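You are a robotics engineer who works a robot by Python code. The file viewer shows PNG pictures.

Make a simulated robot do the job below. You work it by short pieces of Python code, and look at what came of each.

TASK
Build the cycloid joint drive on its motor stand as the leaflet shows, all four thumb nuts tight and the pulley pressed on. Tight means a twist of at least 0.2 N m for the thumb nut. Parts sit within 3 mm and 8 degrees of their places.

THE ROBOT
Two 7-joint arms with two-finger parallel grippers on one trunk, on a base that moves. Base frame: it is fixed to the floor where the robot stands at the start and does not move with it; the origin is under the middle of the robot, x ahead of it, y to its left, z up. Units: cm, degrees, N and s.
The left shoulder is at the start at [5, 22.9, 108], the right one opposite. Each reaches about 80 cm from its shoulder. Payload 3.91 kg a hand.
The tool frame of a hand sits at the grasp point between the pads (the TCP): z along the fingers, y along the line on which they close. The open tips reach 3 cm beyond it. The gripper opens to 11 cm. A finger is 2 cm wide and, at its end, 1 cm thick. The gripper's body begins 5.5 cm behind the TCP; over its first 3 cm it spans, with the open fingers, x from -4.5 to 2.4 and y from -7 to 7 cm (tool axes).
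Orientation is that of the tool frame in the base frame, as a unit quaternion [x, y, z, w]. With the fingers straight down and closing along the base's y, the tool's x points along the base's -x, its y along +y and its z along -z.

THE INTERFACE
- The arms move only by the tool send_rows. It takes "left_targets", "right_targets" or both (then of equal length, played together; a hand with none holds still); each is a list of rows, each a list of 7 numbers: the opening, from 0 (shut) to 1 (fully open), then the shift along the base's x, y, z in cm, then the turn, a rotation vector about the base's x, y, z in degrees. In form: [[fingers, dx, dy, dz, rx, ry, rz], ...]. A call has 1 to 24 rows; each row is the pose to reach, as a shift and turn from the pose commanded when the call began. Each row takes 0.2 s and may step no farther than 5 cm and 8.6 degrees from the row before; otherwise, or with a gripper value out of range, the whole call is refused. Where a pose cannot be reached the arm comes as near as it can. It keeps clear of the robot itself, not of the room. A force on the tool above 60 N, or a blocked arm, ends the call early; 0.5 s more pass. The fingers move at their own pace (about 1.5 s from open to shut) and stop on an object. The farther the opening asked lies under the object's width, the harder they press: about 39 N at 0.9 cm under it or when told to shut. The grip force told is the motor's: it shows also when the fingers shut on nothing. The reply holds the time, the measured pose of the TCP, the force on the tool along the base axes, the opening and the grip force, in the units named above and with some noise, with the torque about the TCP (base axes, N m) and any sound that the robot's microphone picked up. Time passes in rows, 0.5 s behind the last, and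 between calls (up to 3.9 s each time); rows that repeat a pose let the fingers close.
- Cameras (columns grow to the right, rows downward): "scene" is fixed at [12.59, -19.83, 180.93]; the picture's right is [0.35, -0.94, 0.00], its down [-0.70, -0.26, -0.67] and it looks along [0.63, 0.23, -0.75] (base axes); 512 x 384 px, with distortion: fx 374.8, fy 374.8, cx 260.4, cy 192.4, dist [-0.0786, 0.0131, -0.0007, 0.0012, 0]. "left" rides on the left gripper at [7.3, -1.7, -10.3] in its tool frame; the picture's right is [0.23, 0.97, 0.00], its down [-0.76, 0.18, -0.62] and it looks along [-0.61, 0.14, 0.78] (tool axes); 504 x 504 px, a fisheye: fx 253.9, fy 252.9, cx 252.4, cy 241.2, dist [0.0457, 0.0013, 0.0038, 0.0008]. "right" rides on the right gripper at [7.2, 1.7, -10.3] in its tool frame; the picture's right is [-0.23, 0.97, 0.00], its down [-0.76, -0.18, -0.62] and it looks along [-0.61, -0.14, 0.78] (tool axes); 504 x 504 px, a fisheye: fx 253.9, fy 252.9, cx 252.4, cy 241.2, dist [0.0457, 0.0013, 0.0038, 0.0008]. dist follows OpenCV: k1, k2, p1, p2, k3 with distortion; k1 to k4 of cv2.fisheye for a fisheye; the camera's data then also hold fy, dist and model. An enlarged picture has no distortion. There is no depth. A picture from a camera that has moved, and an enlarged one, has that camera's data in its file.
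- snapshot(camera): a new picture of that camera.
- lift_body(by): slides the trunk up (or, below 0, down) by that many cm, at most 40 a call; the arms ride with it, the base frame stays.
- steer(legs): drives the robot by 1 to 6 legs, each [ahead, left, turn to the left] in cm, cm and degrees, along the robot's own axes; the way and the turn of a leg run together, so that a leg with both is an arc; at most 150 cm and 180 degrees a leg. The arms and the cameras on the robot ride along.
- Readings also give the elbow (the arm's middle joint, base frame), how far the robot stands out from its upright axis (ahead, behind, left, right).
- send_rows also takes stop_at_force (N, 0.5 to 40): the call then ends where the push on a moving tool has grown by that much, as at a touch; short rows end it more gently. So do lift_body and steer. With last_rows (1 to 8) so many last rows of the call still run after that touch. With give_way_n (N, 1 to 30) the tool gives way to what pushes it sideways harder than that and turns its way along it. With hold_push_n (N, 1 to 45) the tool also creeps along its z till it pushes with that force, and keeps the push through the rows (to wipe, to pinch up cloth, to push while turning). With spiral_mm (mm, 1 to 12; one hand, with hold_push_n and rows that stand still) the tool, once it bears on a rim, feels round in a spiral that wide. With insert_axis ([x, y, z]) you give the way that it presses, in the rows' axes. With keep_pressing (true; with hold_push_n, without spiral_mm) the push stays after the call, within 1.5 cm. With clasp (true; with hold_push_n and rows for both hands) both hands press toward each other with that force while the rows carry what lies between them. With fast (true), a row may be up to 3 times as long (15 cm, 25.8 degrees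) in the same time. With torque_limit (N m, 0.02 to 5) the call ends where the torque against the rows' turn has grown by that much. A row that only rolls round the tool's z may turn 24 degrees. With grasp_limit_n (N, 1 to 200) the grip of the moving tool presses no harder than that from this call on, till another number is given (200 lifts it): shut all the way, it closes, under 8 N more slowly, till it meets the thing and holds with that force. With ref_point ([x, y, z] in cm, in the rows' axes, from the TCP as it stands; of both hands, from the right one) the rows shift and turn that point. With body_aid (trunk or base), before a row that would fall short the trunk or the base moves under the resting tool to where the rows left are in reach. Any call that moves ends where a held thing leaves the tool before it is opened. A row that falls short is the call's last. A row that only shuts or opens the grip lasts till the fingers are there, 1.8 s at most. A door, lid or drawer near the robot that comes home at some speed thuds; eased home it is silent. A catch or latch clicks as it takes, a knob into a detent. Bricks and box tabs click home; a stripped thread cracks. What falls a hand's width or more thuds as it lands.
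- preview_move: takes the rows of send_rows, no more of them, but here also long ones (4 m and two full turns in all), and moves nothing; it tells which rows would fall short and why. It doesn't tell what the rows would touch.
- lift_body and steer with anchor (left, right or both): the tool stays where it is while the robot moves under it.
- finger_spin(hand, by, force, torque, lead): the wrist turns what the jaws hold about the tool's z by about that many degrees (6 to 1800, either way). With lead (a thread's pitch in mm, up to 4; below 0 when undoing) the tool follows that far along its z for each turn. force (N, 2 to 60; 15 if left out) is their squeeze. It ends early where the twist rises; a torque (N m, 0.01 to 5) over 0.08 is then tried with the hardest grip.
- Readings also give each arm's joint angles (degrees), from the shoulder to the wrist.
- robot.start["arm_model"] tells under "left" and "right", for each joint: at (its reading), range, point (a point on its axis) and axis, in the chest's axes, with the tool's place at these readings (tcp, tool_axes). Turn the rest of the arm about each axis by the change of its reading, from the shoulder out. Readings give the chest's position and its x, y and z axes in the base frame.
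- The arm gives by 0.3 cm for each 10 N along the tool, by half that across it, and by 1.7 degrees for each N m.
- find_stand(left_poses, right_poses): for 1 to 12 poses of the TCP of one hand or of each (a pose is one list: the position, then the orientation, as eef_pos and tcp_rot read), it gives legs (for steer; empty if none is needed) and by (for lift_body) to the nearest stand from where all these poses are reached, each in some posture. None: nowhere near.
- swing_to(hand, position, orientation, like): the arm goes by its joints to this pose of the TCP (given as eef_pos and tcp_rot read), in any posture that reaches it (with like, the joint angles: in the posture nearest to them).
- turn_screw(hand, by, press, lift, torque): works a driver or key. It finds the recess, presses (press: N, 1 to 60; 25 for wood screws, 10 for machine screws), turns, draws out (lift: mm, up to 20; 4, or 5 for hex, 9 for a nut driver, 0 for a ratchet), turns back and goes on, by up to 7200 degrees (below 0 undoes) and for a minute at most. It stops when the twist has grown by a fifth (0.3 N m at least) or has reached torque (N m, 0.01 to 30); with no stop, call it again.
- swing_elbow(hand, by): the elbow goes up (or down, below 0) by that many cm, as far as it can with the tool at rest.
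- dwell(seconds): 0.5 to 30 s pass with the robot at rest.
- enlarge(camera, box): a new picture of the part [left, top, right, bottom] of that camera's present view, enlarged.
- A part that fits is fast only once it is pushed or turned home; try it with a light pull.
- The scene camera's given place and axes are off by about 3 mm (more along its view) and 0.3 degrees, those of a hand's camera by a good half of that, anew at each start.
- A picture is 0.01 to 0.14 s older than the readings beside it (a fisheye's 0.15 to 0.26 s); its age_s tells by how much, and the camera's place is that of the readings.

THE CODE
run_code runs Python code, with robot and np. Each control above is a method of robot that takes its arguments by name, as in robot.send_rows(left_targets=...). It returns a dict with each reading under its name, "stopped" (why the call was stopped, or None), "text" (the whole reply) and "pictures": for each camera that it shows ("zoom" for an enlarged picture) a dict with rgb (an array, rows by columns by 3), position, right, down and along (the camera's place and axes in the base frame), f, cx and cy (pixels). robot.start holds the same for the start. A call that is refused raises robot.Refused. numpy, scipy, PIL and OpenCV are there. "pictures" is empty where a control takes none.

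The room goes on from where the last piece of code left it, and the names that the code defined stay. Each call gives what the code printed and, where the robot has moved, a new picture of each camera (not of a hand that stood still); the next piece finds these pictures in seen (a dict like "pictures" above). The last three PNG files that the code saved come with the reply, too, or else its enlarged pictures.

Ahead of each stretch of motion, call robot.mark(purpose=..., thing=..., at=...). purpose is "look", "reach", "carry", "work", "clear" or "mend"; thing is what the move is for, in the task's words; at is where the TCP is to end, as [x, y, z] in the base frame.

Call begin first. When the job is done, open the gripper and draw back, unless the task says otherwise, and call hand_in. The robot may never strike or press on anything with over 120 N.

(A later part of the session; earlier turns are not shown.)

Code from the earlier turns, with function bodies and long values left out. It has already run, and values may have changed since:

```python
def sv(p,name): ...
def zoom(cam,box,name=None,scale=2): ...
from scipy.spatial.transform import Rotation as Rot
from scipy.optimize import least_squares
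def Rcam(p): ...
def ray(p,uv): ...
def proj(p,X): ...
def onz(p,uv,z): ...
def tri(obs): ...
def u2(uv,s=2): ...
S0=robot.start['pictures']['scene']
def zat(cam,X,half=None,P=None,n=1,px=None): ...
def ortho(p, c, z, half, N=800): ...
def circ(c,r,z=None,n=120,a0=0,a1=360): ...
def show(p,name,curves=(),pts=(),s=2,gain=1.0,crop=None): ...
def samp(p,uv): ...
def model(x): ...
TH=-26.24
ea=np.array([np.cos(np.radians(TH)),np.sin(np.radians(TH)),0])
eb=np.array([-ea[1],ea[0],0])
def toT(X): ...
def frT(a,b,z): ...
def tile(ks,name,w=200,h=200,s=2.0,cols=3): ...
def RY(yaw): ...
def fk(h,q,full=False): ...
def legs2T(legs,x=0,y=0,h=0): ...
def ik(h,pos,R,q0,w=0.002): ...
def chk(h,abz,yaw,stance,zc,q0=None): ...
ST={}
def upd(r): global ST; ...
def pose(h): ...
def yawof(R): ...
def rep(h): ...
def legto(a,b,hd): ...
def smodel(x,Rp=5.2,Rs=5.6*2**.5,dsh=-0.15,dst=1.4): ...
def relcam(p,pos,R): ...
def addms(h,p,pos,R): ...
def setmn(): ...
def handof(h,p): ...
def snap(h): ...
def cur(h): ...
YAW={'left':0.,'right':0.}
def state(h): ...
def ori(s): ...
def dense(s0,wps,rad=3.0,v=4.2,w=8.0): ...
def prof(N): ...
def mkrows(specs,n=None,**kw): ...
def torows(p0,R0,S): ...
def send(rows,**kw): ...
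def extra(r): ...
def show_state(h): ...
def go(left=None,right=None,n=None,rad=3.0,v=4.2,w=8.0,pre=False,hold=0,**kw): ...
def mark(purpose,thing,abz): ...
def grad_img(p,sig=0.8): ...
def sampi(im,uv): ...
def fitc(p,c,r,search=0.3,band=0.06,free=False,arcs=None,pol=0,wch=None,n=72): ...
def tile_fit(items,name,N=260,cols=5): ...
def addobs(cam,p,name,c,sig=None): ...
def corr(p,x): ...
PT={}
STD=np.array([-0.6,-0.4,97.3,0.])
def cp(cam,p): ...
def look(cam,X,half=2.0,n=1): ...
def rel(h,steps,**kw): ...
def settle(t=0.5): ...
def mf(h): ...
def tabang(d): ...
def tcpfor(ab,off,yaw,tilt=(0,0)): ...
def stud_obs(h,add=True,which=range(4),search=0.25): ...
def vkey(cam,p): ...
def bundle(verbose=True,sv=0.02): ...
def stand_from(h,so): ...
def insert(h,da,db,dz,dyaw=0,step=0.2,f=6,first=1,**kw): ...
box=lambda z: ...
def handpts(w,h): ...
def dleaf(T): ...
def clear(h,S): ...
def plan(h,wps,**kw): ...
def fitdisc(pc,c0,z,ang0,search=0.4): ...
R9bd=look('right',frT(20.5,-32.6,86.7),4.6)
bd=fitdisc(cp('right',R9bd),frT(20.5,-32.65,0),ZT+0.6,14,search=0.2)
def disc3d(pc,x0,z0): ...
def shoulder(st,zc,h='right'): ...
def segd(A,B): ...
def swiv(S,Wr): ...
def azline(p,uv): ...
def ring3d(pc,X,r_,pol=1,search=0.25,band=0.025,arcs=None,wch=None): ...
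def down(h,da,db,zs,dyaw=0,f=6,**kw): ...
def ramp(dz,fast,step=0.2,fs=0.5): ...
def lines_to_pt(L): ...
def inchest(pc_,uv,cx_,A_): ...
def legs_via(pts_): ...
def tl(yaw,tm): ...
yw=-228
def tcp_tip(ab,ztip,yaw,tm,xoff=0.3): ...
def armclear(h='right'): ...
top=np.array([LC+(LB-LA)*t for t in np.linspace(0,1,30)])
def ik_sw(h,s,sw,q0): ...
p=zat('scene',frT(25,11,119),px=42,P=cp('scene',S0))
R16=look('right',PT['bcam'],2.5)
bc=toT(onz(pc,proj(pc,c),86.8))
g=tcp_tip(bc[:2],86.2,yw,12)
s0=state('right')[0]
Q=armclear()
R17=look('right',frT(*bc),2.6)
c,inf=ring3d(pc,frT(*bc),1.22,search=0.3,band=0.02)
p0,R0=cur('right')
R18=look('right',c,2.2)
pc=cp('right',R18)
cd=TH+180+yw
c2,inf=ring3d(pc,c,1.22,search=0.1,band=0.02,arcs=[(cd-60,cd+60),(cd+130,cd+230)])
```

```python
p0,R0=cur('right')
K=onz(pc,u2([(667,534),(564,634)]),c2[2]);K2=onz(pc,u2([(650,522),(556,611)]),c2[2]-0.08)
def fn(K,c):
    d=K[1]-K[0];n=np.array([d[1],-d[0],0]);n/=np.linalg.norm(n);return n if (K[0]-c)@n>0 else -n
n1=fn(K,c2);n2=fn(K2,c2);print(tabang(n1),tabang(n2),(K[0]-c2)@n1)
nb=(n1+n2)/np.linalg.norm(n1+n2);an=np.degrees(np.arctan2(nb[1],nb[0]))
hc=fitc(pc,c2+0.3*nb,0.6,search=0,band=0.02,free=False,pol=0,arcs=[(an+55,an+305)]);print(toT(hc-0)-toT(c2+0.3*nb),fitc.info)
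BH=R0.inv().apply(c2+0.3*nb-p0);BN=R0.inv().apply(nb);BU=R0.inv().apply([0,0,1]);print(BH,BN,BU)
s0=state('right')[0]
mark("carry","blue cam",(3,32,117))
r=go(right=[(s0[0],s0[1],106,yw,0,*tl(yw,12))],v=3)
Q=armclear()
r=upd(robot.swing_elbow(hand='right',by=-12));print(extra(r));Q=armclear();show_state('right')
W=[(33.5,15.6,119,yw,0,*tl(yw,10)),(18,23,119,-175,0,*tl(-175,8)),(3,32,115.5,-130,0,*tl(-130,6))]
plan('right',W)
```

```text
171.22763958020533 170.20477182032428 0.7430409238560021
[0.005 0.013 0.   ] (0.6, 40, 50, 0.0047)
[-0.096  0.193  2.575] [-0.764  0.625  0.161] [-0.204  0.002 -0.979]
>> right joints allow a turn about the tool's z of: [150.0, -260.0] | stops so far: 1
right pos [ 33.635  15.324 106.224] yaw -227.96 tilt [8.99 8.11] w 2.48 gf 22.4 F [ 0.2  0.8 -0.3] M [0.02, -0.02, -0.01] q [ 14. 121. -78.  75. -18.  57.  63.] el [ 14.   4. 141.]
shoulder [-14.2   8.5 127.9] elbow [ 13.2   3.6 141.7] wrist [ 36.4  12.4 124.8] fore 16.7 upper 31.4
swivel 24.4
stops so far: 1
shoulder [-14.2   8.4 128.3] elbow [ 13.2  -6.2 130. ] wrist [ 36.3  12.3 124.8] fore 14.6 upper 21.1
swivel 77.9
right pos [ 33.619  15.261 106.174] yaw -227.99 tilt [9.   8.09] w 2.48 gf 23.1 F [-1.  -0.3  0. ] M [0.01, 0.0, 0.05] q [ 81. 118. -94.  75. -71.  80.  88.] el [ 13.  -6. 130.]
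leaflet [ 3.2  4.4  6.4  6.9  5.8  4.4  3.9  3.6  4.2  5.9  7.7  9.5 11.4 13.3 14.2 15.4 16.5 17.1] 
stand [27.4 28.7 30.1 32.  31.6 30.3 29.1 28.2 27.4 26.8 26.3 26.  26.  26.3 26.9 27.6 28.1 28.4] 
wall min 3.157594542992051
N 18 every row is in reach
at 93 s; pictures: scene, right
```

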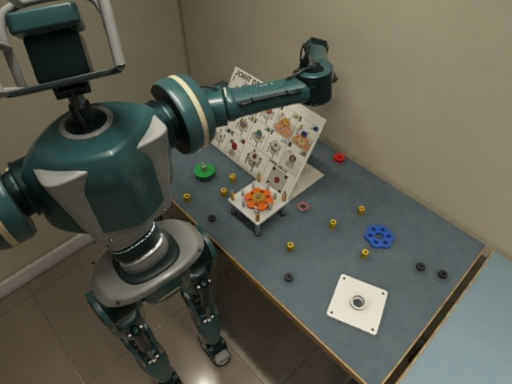

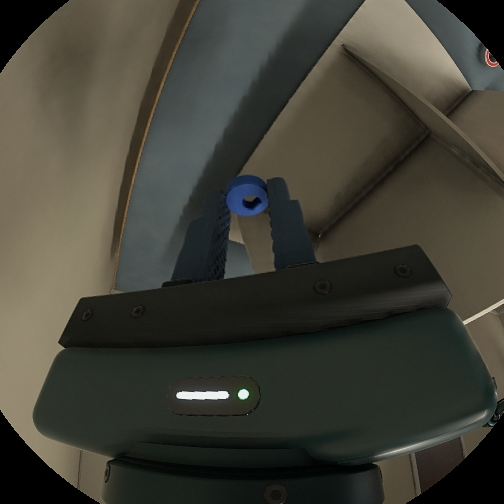

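```python
r=go(right=W,v=3.8)
def drive(pts_):
    L=legs_via(pts_);h0=ST['robot x, y, heading'][2]
    r=upd(robot.steer(legs=L));print(extra(r),r['stopped'],ST['time'])
    dh=ST['robot x, y, heading'][2]-h0;YAW['left']+=dh;YAW['right']+=dh
    print('base',toT(ST['robot x, y, heading'])[:2],ST['robot x, y, heading'][2]-TH,toT(ST['chest position']));return r
if not r['stopped'] and ST['right_width']>2:
    mark("carry","blue cam",(-5,-44,108))
    r=drive([(-40,3,50),(-35.5,-6,0)])
    if not r['stopped']: r=upd(robot.lift_body(by=-7))
    show_state('left');show_state('right')
```

```text
>> right joints allow a turn about the tool's z of: [100.0, -240.0] | stops so far: 1
right pos [  3.135  31.847 115.461] yaw -129.98 tilt [-4.5  4. ] w 2.48 gf 23.2 F [0.1 0.5 0.7] M [0.0, -0.01, 0.0] q [ 73.  94. -61. 125. -76. 101.  69.] el [ 17.   6. 129.]
stops so far: 1 None 101.3
base [-35.447  -6.301] 1.2399999999999984 [-35.45   -6.047 128.09 ]
left pos [ -6.35   28.838 106.123] yaw 55.14 tilt [0.14 0.11] w 3.24 gf 0.1 F [0.1 0.7 0.4] M [-0.02, 0.01, 0.02] q [ 114.   89. -105.  134.  -84.   96.  -81.] el [-29.  48. 122.]
right pos [ -5.241 -44.235 108.473] yaw -215.38 tilt [3.66 4.69] w 2.48 gf 23.2 F [0.4 0.2 0.2] M [0.03, -0.02, -0.01] q [ 75.  94. -63. 125. -76. 102.  69.] el [-30. -60. 122.]
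at 103 s; pictures: scene, right, left
```

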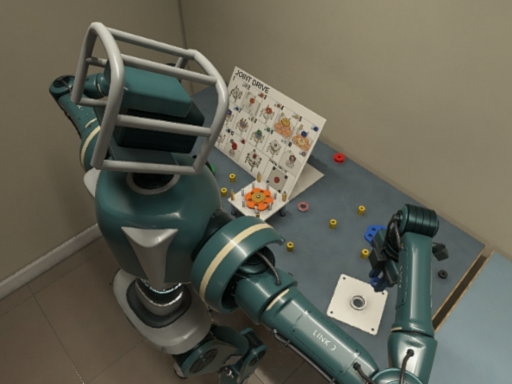

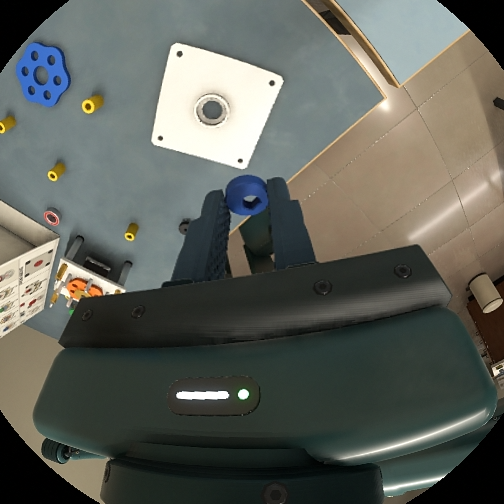

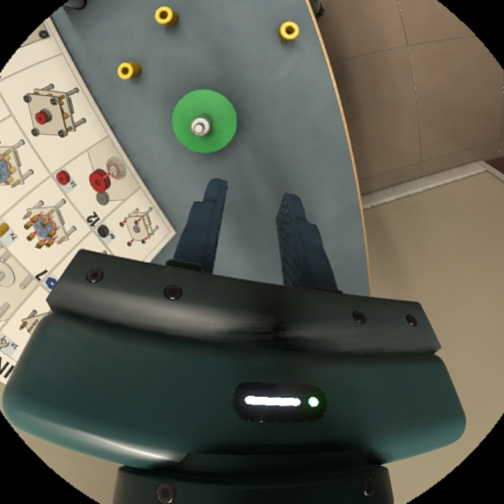

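```python
yw=-227.96+(270-170.7);tt=tl(yw,11.8)
Rg=ori([0,0,0,yw,0,*tt]);print(Rg.apply(BU),tabang(Rg.apply(BN)))
t=tcpfor([-0.4,-0.43],BH,yw,tt)
W=[(t[0]-0.6,t[1]-6,104.5,yw-8,0,*tl(yw-8,11.8)),(t[0],t[1],101.5,yw,0,*tt)]
out,N=mkrows({'right':W});print(np.round(clear('right',out['right'][2]).T,1));go(right=W,pre=True)
mark("carry","blue cam",(t[0],t[1],97.7))
r=go(right=W);settle();show_state('right')
it,so=stud_obs('right',search=0.4);tile_fit(it,'b.png',cols=4,N=200)
if len(so)>=2: print(stand_from('right',so))
p0,R0=cur('right');X=p0+R0.apply(BH);print('hole',toT(X),tabang(R0.apply(BN)),R0.apply(BU));R19=look('right',X-[0,0,1],3.2);pc=cp('right',R19)
show(pc,'a.png',curves=[circ(X,0.6),circ(X-0.3*R0.apply(BN),1.22),circ(frT(STD[0],STD[1],94.4),2.02)],gain=1.2)
```

```text
[ 0.001 -0.002  1.   ] -89.98490573669
[[41.3 39.2 36.1 32.8 29.8 27.1 23.9 20.  16.7 14.4 12.4 11.9 11.5 11.1 10.9]
 [34.1 32.  29.1 25.9 22.9 19.8 16.7 13.2  9.8  6.8  4.5  3.7  2.4  1.5  1. ]
 [40.8 40.1 39.2 38.3 37.5 36.9 36.  35.3 34.7 34.4 34.2 34.1 34.3 34.4 34.5]]
N 15 every row is in reach
>> right joints allow a turn about the tool's z of: [130.0, -210.0] | stops so far: 1
right pos [ -0.131   0.439 101.389] yaw -128.72 tilt [-9.07  7.36] w 2.48 gf 22.9 F [-0.7  0.7  0.5] M [-0.01, -0.04, 0.0] q [ 89.   1. -91.  91. -83.  98.  40.] el [  1. -27. 120.]
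right pos [ -0.123   0.408 101.401] yaw -128.79 tilt [-9.    7.36] w 2.48 gf 23.0 F [-0.2  0.2 -1.2] M [-0.01, 0.0, -0.03] q [ 89.   1. -91.  91. -83.  98.  40.] el [  1. -27. 120.]
stud 0 [0.051 0.175 0.   ] (0.197, 72, 72, 0.0021) True
stud 1 [0.06  0.474 0.   ] (0.205, 35, 72, 0.0058) False
stud 2 [-0.02  0.09  0.  ] (0.198, 72, 72, 0.0009) True
stud 3 [0.015 0.098 0.   ] (0.201, 72, 72, 0.0015) True
(array([-0.445, -0.331, 97.298,  0.157]), array([ 0.036,  1.017, -0.441,  0.026,  0.513, -0.971]))
hole [-0.36  -0.188 98.898] -90.11675373516496 [-0.001 -0.005  1.   ]
at 107 s; pictures: scene, right, b.png, a.png
```

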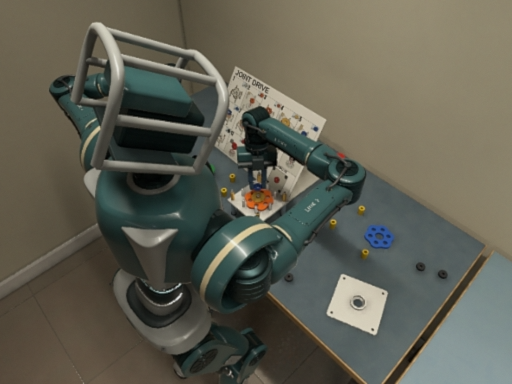

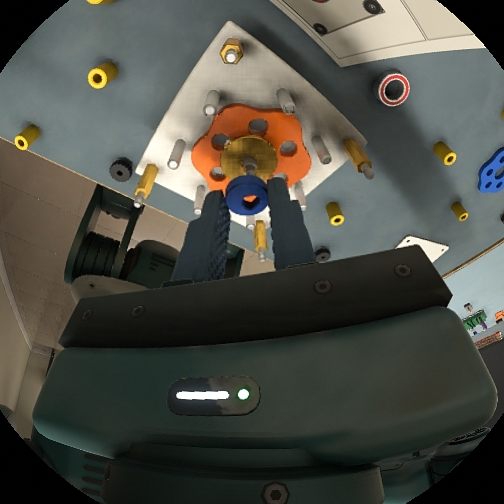

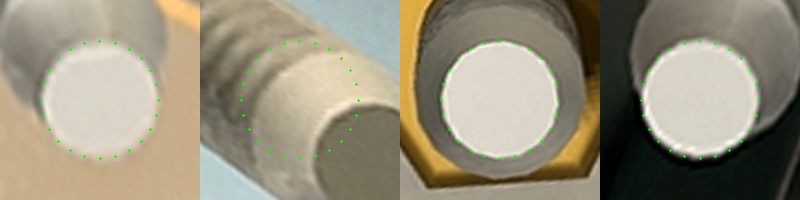

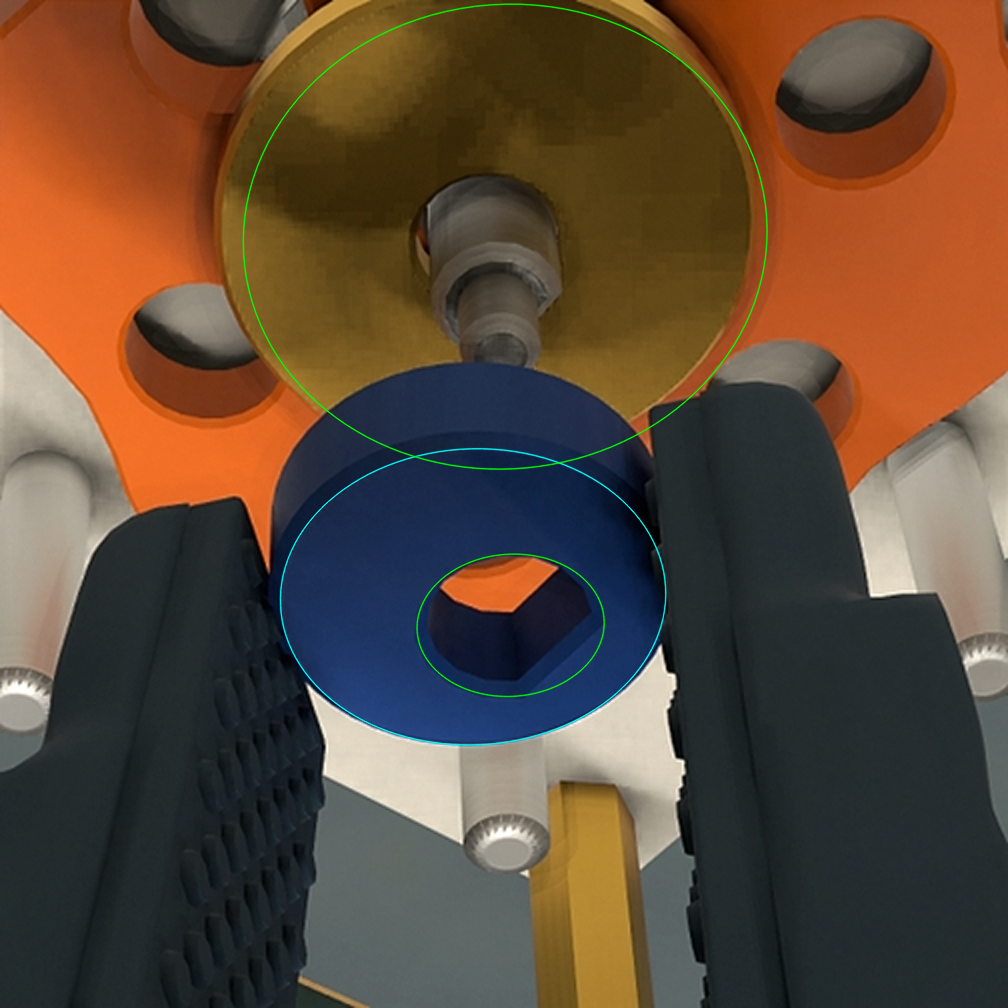

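```python
def disc3d(pc,x0,z0,pol=0,ks=range(7),tilt=True,search=0.2,wch=None):
    uv=[];M=[]
    for k in ks:
        m=np.array([0,0,0.]) if k==6 else 2.8*np.array([np.cos(np.radians(60*k)),np.sin(np.radians(60*k)),0])
        X=frT(x0[0],x0[1],z0)+Rot.from_euler('z',TH+x0[2],degrees=True).apply(m);rr=1.33 if k==6 else 0.655
        c=fitc(pc,X,rr,search=search,band=0.03,free=True,pol=pol,wch=wch);i=fitc.info
        ok=i[1]>45 and i[3] is not None and i[3]<0.012 and abs(i[0]-rr)<0.035
        if ok: uv.append(proj(pc,c));M.append(m)
        else: print('  hole',k,'rejected',i)
    if len(M)<2: return None
    M=np.array(M);uv=np.array(uv)
    def mod(x): return frT(*x[:3])+(Rot.from_rotvec(x[4]*ea+x[5]*eb,degrees=True)*Rot.from_euler('z',TH+x[3],degrees=True)).apply(M)
    s=least_squares(lambda x:np.r_[(proj(pc,mod(x))-uv).ravel(),x[4:]*(0.1 if tilt else 30)],[x0[0],x0[1],z0,x0[2],0,0]);print('disc',s.x,len(M),'res',s.fun.std().round(3));return s.x
p=look('right',frT(-0.44,-0.63,93.9),5);x=disc3d(cp('right',p),[-0.44,-0.63,30],93.85,ks=range(6),tilt=False,wch=[-1,0,0.6])
r=down('right',-0.085,-0.143,[-0.5,-1.0,-1.5,-1.9,-2.15]);settle();show_state('right')
it,so=stud_obs('right',search=0.25,which=(0,2,3))
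if len(so)>=2: print(stand_from('right',so))
p0,R0=cur('right');X=p0+R0.apply(BH);print('hole',toT(X),tabang(R0.apply(BN)))
R20=look('right',X-[0,0,1],2.4);pc=cp('right',R20);xs=stand_from('right',so)[0]
show(pc,'a.png',curves=[circ(X,0.6),circ(frT(xs[0],xs[1],xs[2]-3.0),0.5),circ(frT(xs[0],xs[1],xs[2]-1.56),0.2)],gain=1.3)
```

```text
hole 3 rejected (0.656, 32, 72, 0.014)
  hole 4 rejected (0.651, 42, 72, 0.0029)
disc [-0.443 -0.618 93.828 30.322  0.001 -0.   ] 4 res 0.167
dt 1.4 stops so far: 1
right pos [-0.244  0.015 99.409] yaw -128.81 tilt [-9.22  7.48] w 2.48 gf 22.8 F [0.3 0.4 0.4] M [0.0, 0.01, 0.02] q [ 87.   2. -93.  92. -85.  96.  40.] el [  1. -27. 120.]
right pos [-0.247  0.003 99.396] yaw -128.81 tilt [-9.2   7.47] w 2.48 gf 23.5 F [-0.4  0.6 -0.6] M [0.02, -0.02, 0.0] q [ 87.   2. -93.  92. -85.  96.  40.] el [  1. -27. 120.]
stud 0 [-0.157 -0.257  0.   ] (0.192, 55, 72, 0.0088) False
stud 2 [-0.046 -0.005  0.   ] (0.199, 72, 72, 0.0008) True
stud 3 [-0.136 -0.008  0.   ] (0.202, 72, 72, 0.0012) True
(array([-0.44 , -0.423, 97.45 ,  0.19 ]), array([ 0., -0.,  0., -0.]))
hole [-0.489 -0.602 96.896] -90.13262822056397
at 109 s; pictures: scene, right, a.png
```

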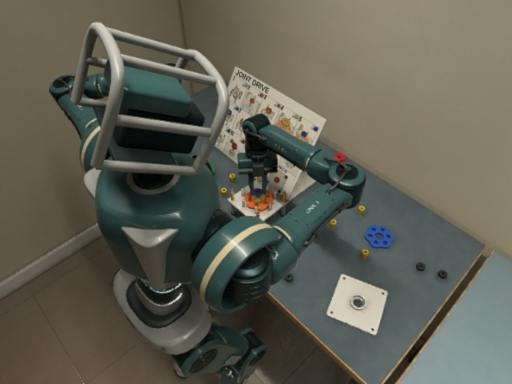

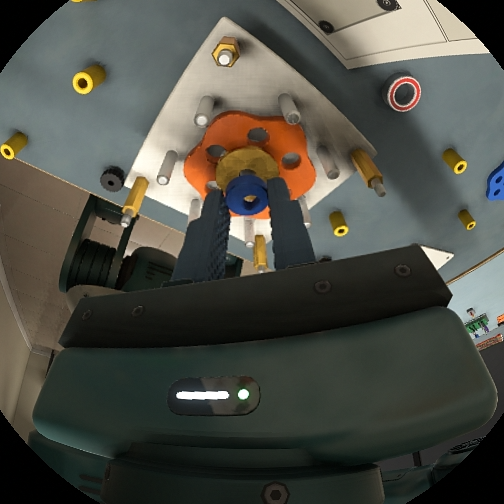

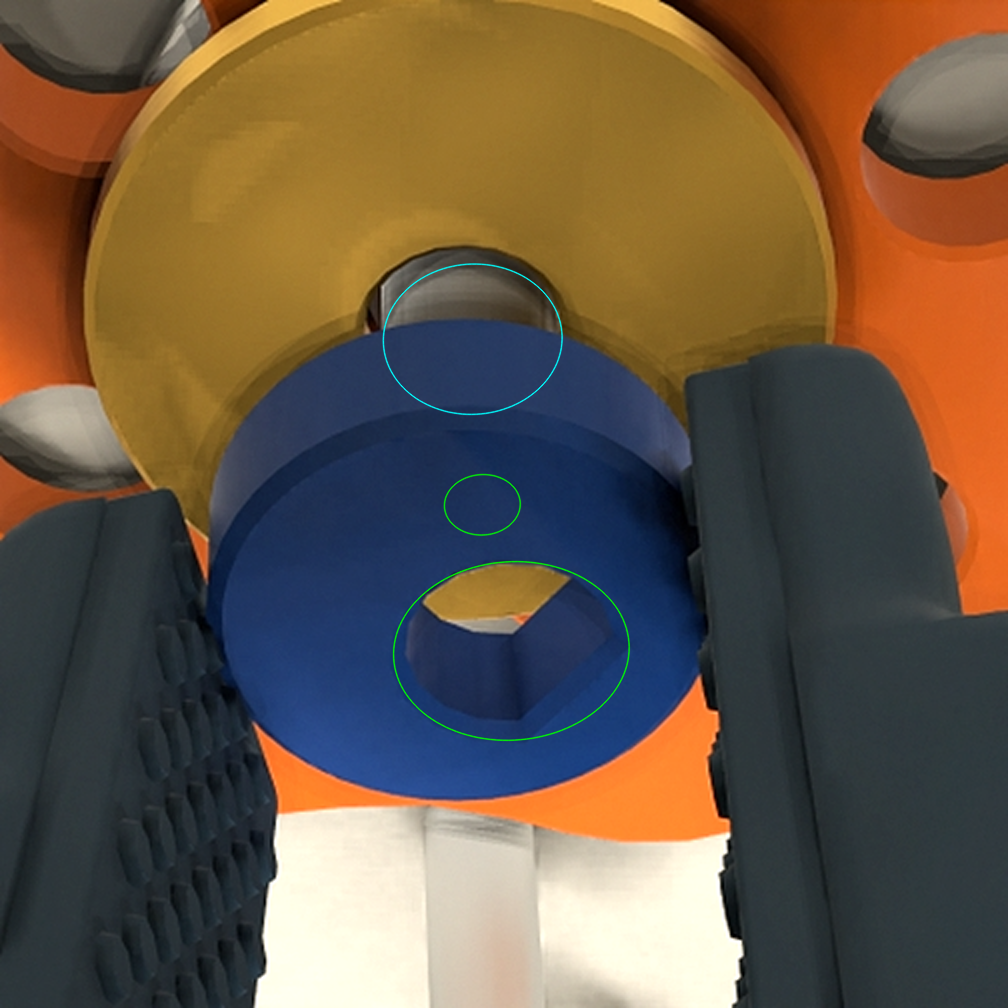

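```python
r=down('right',0.05,0.17,[0,-0.15,-0.35,-0.55],f=4);settle();show_state('right');print(mf('right'))
it,so=stud_obs('right',search=0.25,which=(2,3))
xs=stand_from('right',so)[0];print(xs)
p0,R0=cur('right');X=p0+R0.apply(BH);print('hole',toT(X),tabang(R0.apply(BN)))
R21=look('right',X-[0,0,0.5],2.4);pc=cp('right',R21)
show(pc,'a.png',curves=[circ(X,0.6),circ(frT(xs[0],xs[1],xs[2]-3.1),0.5),circ(frT(xs[0],xs[1],xs[2]-1.56),0.2)],gain=1.3)
```

```text
dt 1.1 stops so far: 1
right pos [-0.172  0.295 98.94 ] yaw -128.79 tilt [-9.15  7.38] w 2.48 gf 23.2 F [0.3 0.1 1. ] M [0.0, -0.03, 0.02] q [ 87.   1. -93.  91. -86.  96.  40.] el [  1. -27. 119.]
right pos [-0.194  0.296 98.949] yaw -128.78 tilt [-9.14  7.38] w 2.48 gf 23.1 F [ 0.9 -0.  -0.2] M [-0.01, -0.02, 0.01] q [ 87.   1. -93.  91. -86.  96.  40.] el [  1. -27. 119.]
[-0.09  0.56  0.01]
stud 2 [-0.036  0.097  0.   ] (0.201, 72, 72, 0.0009) True
stud 3 [-0.174  0.096  0.   ] (0.202, 72, 72, 0.0015) True
[-0.422 -0.315 97.49   0.178]
hole [-0.431 -0.307 96.448] -90.10254656915872
at 110 s; pictures: scene, right, a.png
```

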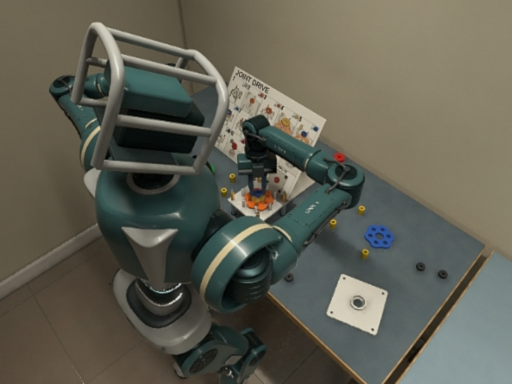

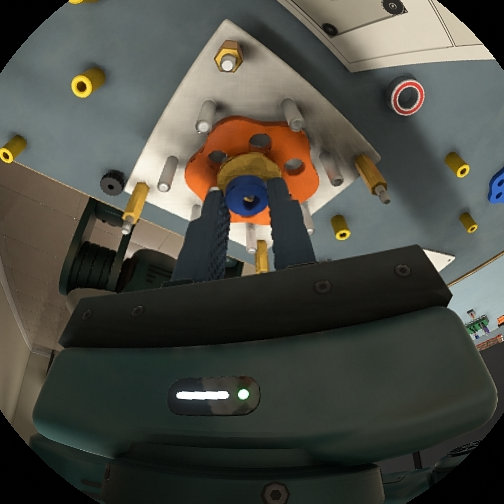

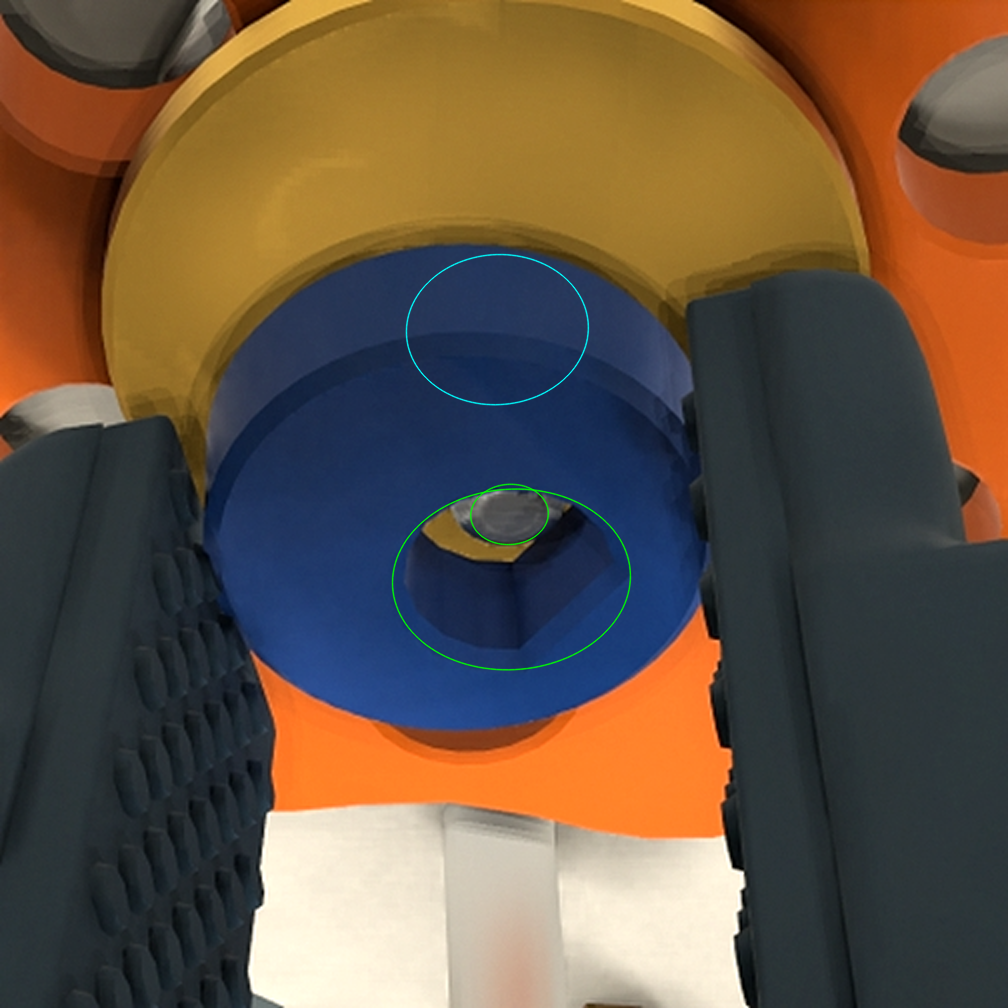

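```python
r=insert('right',0,0,-1.45,step=0.15,f=6)
p0,R0=cur('right');X=p0+R0.apply(BH);print('hole',toT(X))
R22=look('right',X,2.6);show(cp('right',R22),'a.png',gain=1.3)
```

```text
dt 2.5 stops so far: 1 | stopped in row 10 (right hand): the force on the tool changed by as much as was asked; the commanded pose now lies on the row's line, as far along as the tool got
right pos [-0.218  0.297 97.837] yaw -128.88 tilt [-9.15  7.37] w 2.48 gf 23.0 F [ 0.4  0.2 -0.6] M [0.0, 0.02, -0.01] q [ 86.   1. -94.  91. -87.  95.  40.] el [  1. -27. 118.]
hole [-0.455 -0.306 95.336]
at 113 s; pictures: scene, right, a.png
```

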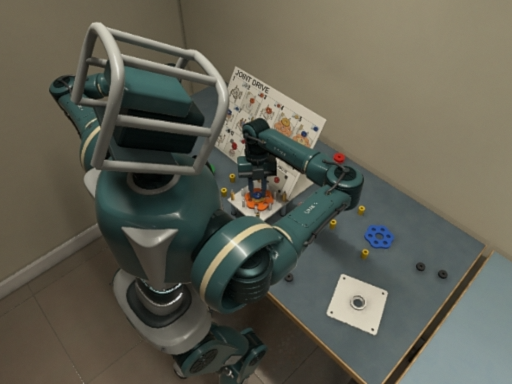

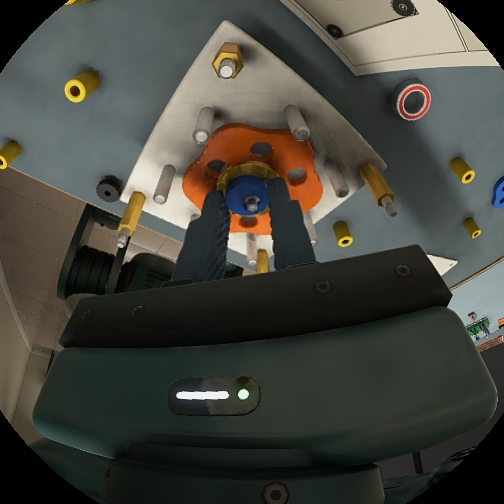

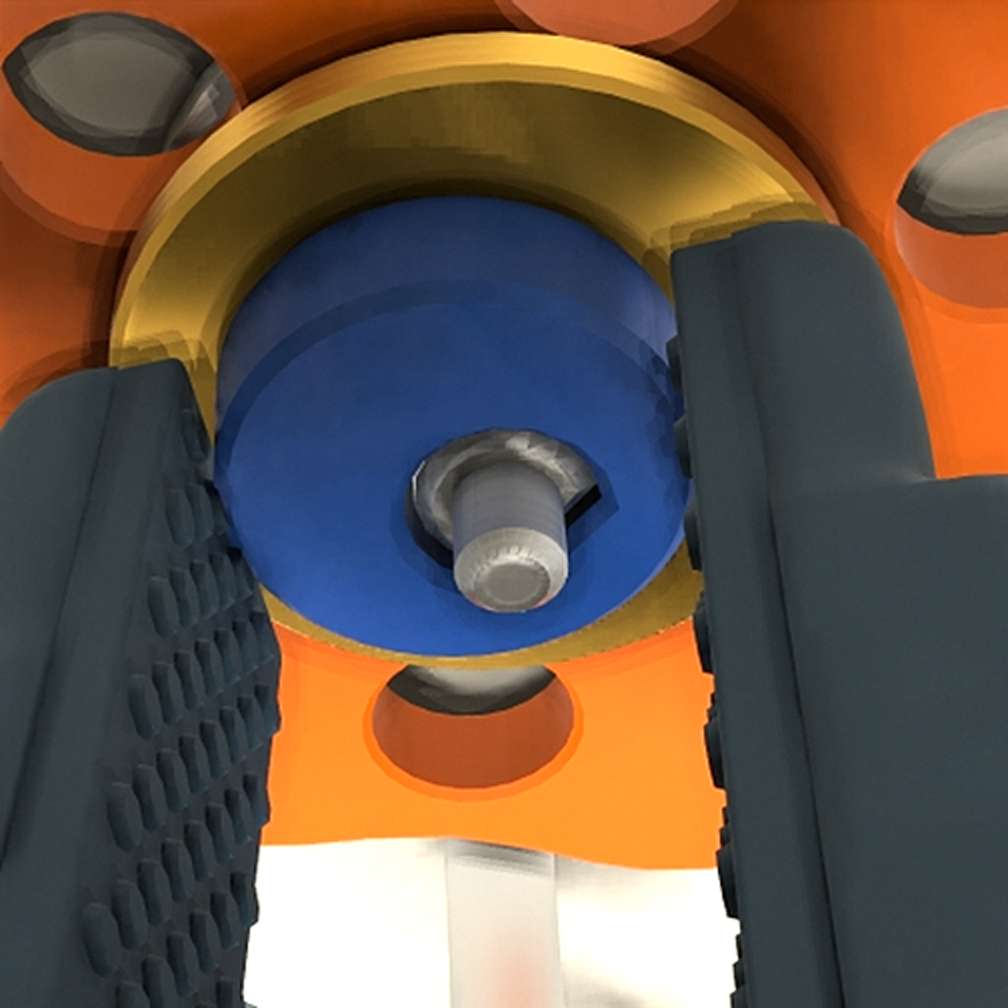

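```python
th=np.linspace(0,2*np.pi,2881)
Pz=5.2*np.exp(1j*th)+0.3*np.exp(7j*th);dP=5.2j*np.exp(1j*th)+2.1j*np.exp(7j*th);nrm=-1j*dP/np.abs(dP);OUT=Pz-0.98*nrm  # lobe at angle 0
for u in np.arange(0,2.6,0.25):
    m=(OUT.imag>3)&(np.abs(OUT.real-u)<0.02);print(round(u,2),OUT.imag[m].max().round(3),end='; ')
pc=cp('right',R9bd);X=frT(bd[0],bd[1],86.75);C=OUT*np.exp(1j*np.radians(TH+bd[2]))
show(pc,'a.png',curves=[X+np.c_[C.real,C.imag,0*th]],gain=1.3)
yw=bd[2]+30-90-60;print(yw);t=tcpfor(bd[:2],[0.95,0,0],yw);print(t,toT(PT['r5']),toT(PT['r7']))
```

```text
0.0 3.92; 0.25 3.937; 0.5 3.981; 0.75 4.045; 1.0 4.102; 1.25 4.137; 1.5 4.14; 1.75 4.111; 2.0 4.041; 2.25 3.929; 2.5 3.761; -106.56118645005861
[ 19.949 -33.587] [ 23.825 -22.933  88.66 ] [ 11.183 -33.558  88.66 ]
at 113 s; pictures: a.png
```

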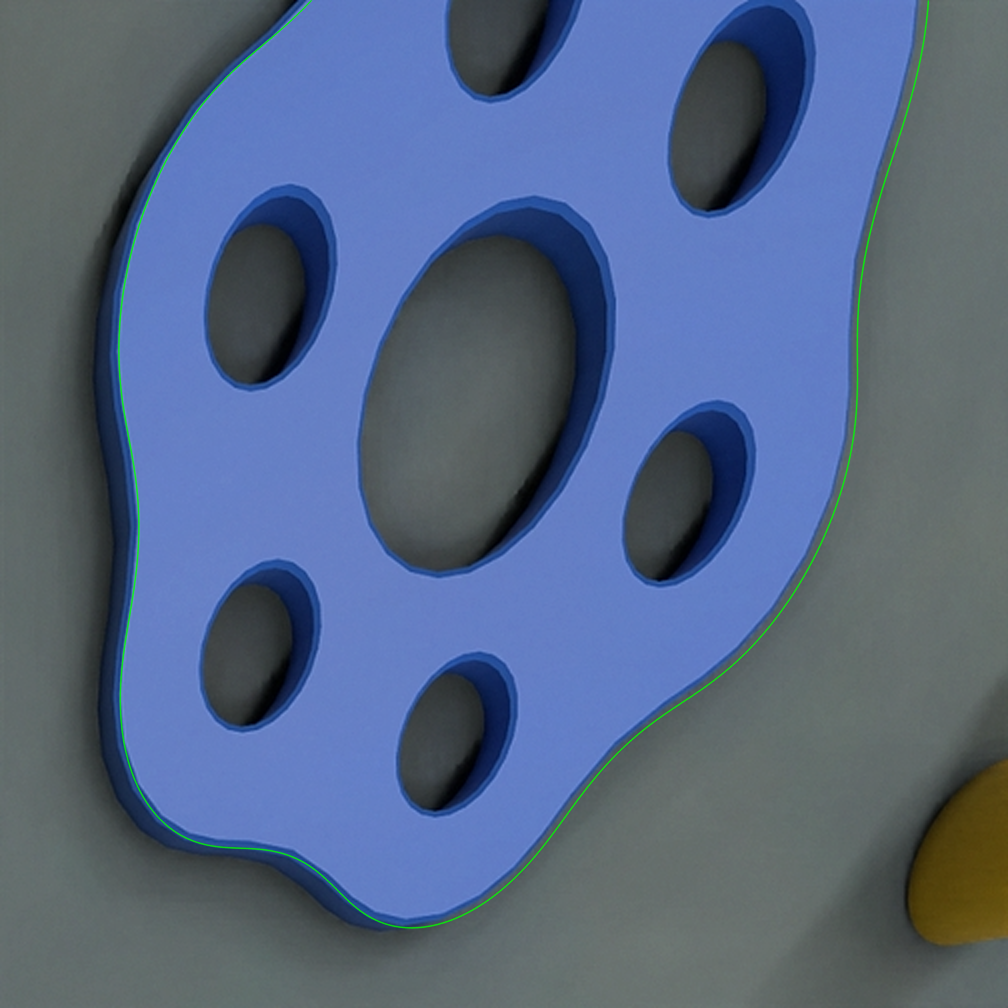

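```python
s0=state('right')[0]
mark("clear","blue cam",(s0[0],s0[1],103))
r=rel('right',[(3.6,0,0,0)])
R23=look('right',X,2.6);show(cp('right',R23),'a.png',gain=1.3)
t=tcpfor(bd[:2],[1.0,0,0],yw)
W=[(s0[0],s0[1],103.5,s0[3],3.6,s0[5],s0[6]),(12,-22,101,-112,8),(t[0],t[1],94,yw,9.6),(t[0],t[1],90.2,yw,9.6)]
out,N=mkrows({'right':W});print(np.round(clear('right',out['right'][2]).T,1));go(right=W,pre=True)
mark("reach","blue disc",(t[0],t[1],89.2))
r=go(right=W);settle();show_state('right')
R24=look('right',frT(*bd[:2],86.7),5.6);x=disc3d(cp('right',R24),bd,86.74,pol=-1,search=0.35,tilt=False)
p0,R0=cur('right');print(R0.inv().apply(frT(*x[:3])-p0),x[3]-state('right')[0][3])
Sx=zat('scene',frT(-0.4,-0.43,94),px=32,P=cp('scene',S0),n=2);show(Sx,'b.png',gain=1.2)
```

```text
dt 0.5 stops so far: 1
right pos [-0.228  0.291 97.838] yaw -128.88 tilt [-9.15  7.38] w 3.56 gf 0.0 F [ 0.3  0.4 -0.4] M [-0.02, 0.0, 0.0] q [ 86.   1. -94.  91. -87.  95.  40.] el [  1. -27. 118.]
[[ 9.7 10.8 11.1  9.8  8.5  7.2  7.   8.4 10.7 12.5 14.8 17.6 19.7 20.2 20.3]
 [ 0.   0.7  2.7  2.3  2.   2.7  5.7  9.  12.3 15.2 18.1 21.  23.4 23.7 23.7]
 [34.5 34.5 33.7 32.3 30.9 29.6 28.3 27.  25.5 23.8 22.  20.1 18.5 18.2 18.2]]
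N 15 every row is in reach
>> right joints allow a turn about the tool's z of: [210.0, -130.0] | stops so far: 1
right pos [ 19.913 -33.551  90.208] yaw -106.31 tilt [0.   0.11] w 9.57 gf 0.1 F [-0.  -0.1  0.1] M [-0.01, 0.01, -0.01] q [ 77.  42. -91.  72. -96.  78. -41.] el [ -6. -47. 115.]
right pos [ 19.846 -33.526  90.275] yaw -106.32 tilt [-0.01  0.03] w 9.57 gf 0.1 F [0.3 0.6 0.2] M [0.01, 0.02, -0.01] q [ 77.  42. -91.  72. -96.  78. -41.] el [ -6. -47. 115.]
disc [ 20.258 -32.679  86.704  13.837  -0.      0.   ] 7 res 0.234
[0.93  0.159 3.571] 120.15749394912747
at 117 s; pictures: scene, right, a.png, b.png
```

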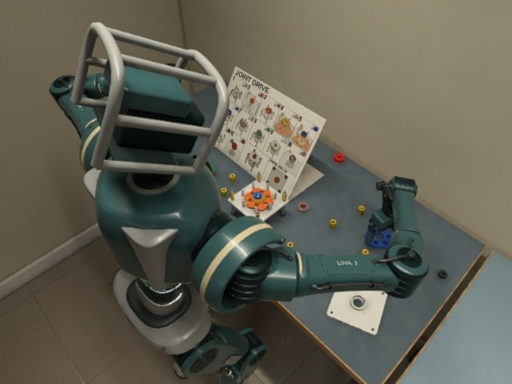

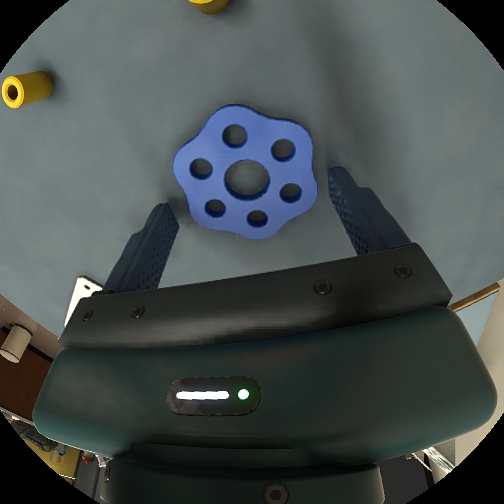

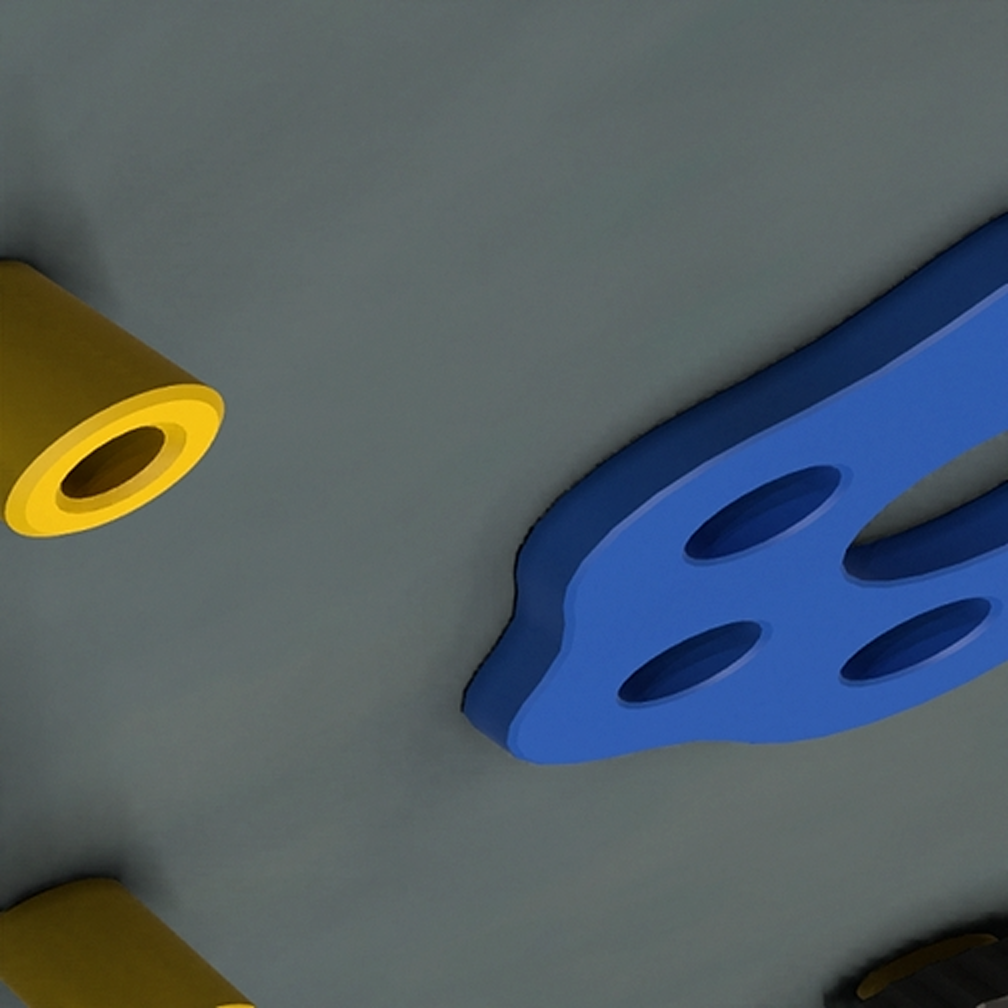

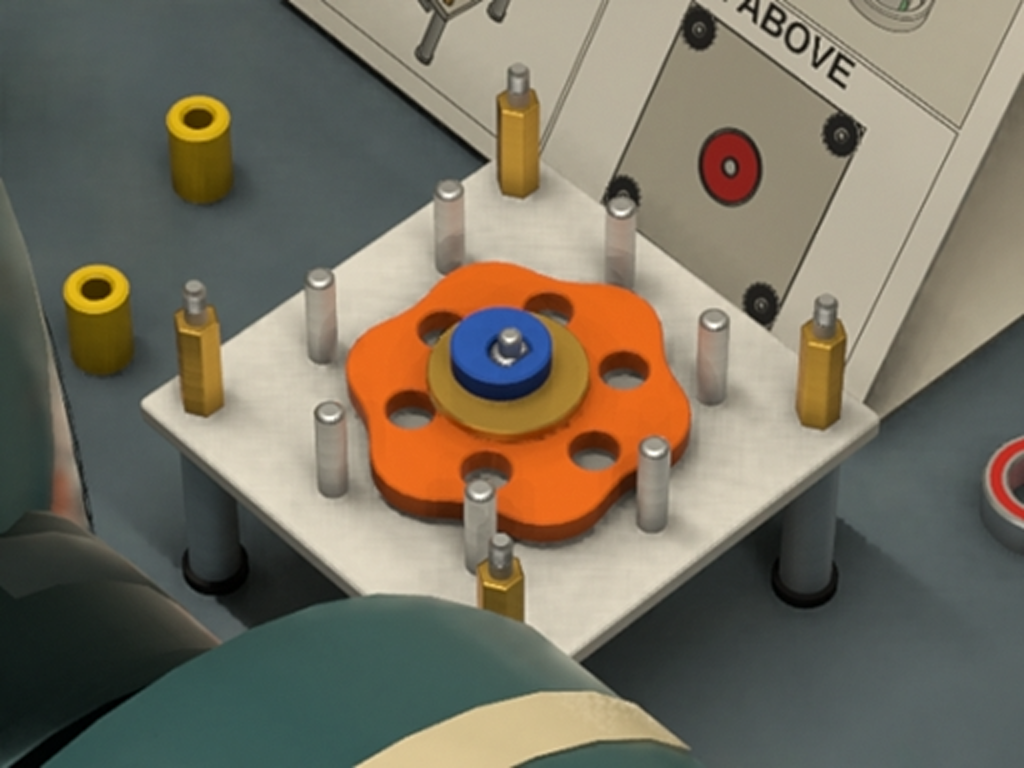

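```python
def toolshift(h,v):
    R=cur(h)[1];d=R.apply(v);return np.array([d@ea,d@eb,d[2]])
d=toolshift('right',[-0.07,0.159,1.15]);print(d)
r=rel('right',[(9.6,d[0],d[1],-0.45),(9.6,d[0],d[1],-0.9),(9.2,d[0],d[1],d[2]),(0,d[0],d[1],d[2])],grasp_limit_n=34)
settle();show_state('right');print(mf('right'))
R25=look('right',frT(*x[:3]),5.6);x=disc3d(cp('right',R25),[x[0],x[1],x[3]],86.72,pol=-1,search=0.25)
p0,R0=cur('right');DC=R0.inv().apply(frT(*x[:3])-p0);DA=x[3]-state('right')[0][3];print(DC,DA)
show(cp('right',R25),'a.png',curves=[circ(frT(*x[:3]),1.33)])
```

```text
[ 0.132 -0.112 -1.15 ]
dt 1.8 stops so far: 1
right pos [ 19.9   -33.721  89.087] yaw -106.31 tilt [ 0.03 -0.02] w 8.15 gf 30.9 F [-0.5  0.4  0. ] M [0.0, 0.0, 0.01] q [ 76.  41. -91.  71. -97.  77. -42.] el [ -6. -47. 115.]
right pos [ 19.9   -33.721  89.087] yaw -106.31 tilt [ 0.03 -0.02] w 8.15 gf 30.8 F [0.4 0.4 0.9] M [-0.01, 0.01, 0.0] q [ 76.  41. -91.  71. -97.  77. -42.] el [ -6. -47. 115.]
[0.19 0.2  0.47]
disc [ 20.22  -32.585  86.717  14.197  -0.079   0.135] 7 res 0.257
[ 1.179 -0.013  2.371] 120.51017490434117
at 119 s; pictures: scene, right, a.png
```

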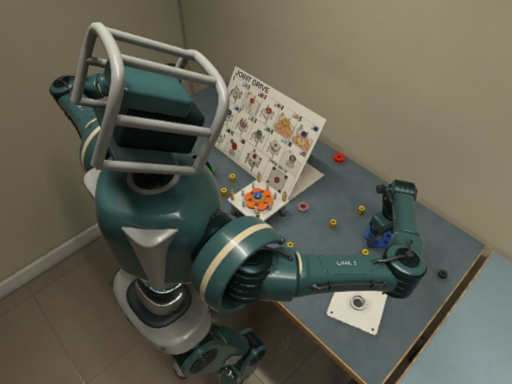

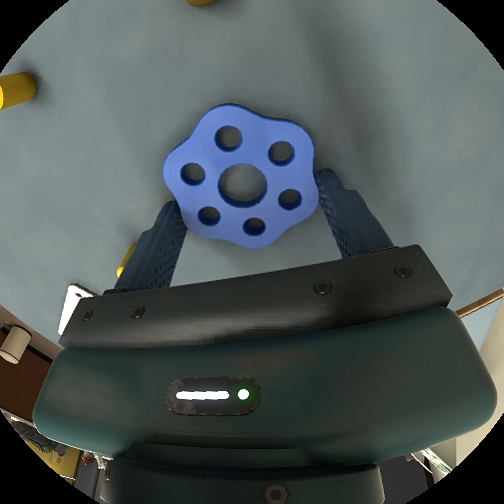

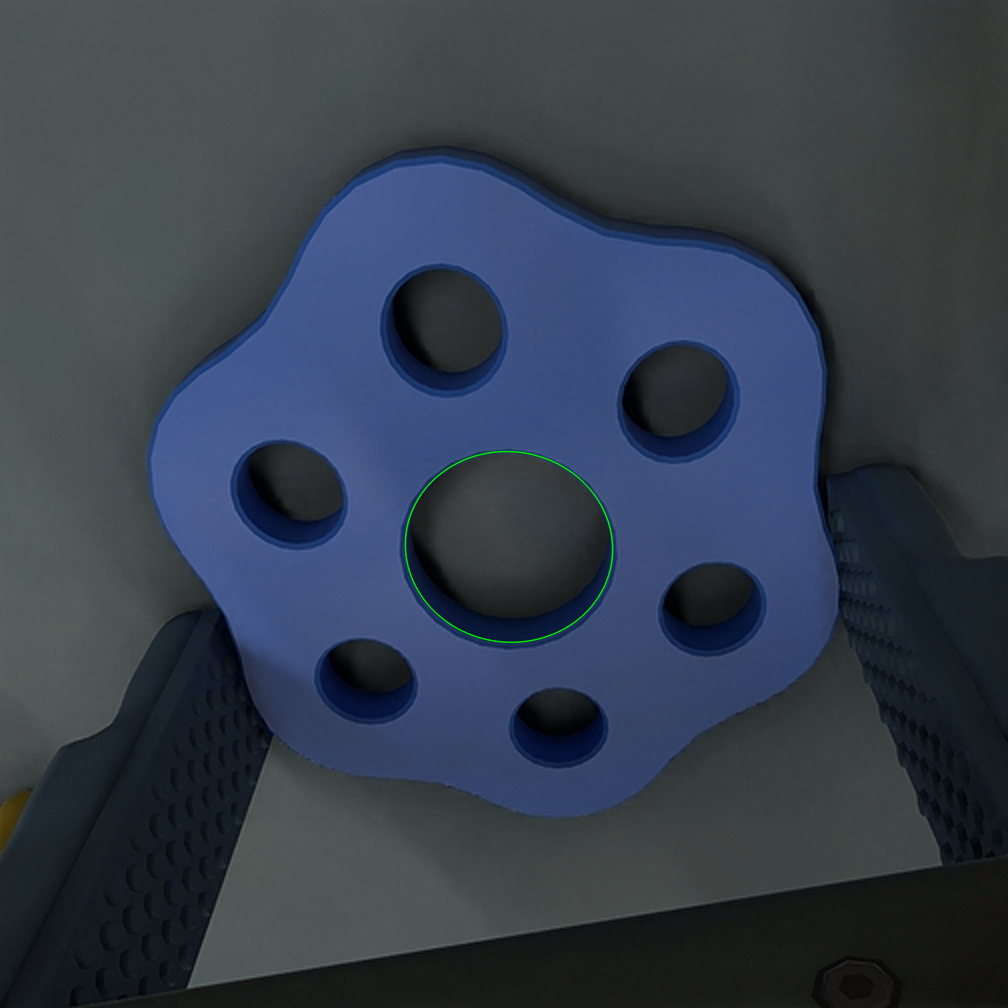

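```python
yw=-90.35;t=tcpfor([-0.42,-0.12],DC,yw)
W=[(19.9,-33.7,94,-106,0),(7,-14,103,-96,0),(t[0],t[1],102,yw,0)]
mark("carry","blue disc",(t[0],t[1],97.3))
r=go(right=W,rad=4);settle();show_state('right')
it,so=stud_obs('right',search=0.35);tile_fit(it,'b.png',cols=4,N=200)
xs=stand_from('right',so)[0];print(xs)
p0,R0=cur('right');X=p0+R0.apply(DC);R26=look('right',X,5.6);x=disc3d(cp('right',R26),[*toT(X)[:2],state('right')[0][3]+DA],X[2],pol=0,search=0.05)
print('disc',toT(X),state('right')[0][3]+DA)
show(cp('right',R26),'a.png',curves=[circ(X,1.33)])
```

```text
>> right joints allow a turn about the tool's z of: [170.0, -170.0] | stops so far: 1
right pos [ -0.424  -1.185 101.787] yaw -90.34 tilt [-0.39 -0.14] w 8.15 gf 30.5 F [0.4 0.2 0. ] M [-0.02, 0.01, 0.0] q [ 88.   9. -89. 104. -92.  92.   7.] el [  1. -31. 120.]
right pos [ -0.4    -1.225 101.793] yaw -90.33 tilt [-0.36 -0.15] w 8.15 gf 30.7 F [-0.6  0.8 -0.1] M [0.02, -0.01, 0.0] q [ 88.   9. -89. 104. -92.  92.   7.] el [  1. -31. 120.]
stud 0 [-0.022  0.05   0.   ] (0.198, 72, 72, 0.0011) True
stud 1 [0.122 0.144 0.   ] (0.197, 35, 72, 0.006) False
stud 2 [-0.02   0.024  0.   ] (0.198, 72, 72, 0.0009) True
stud 3 [-0.01   0.034  0.   ] (0.199, 72, 72, 0.0008) True
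[-0.432 -0.393 97.35   0.116]
disc [-0.401 -0.056 99.437 30.112 -0.24  -0.079] 7 res 0.043
disc [-0.4   -0.061 99.414] 30.18211784418719
at 123 s; pictures: scene, right, b.png, a.png
```

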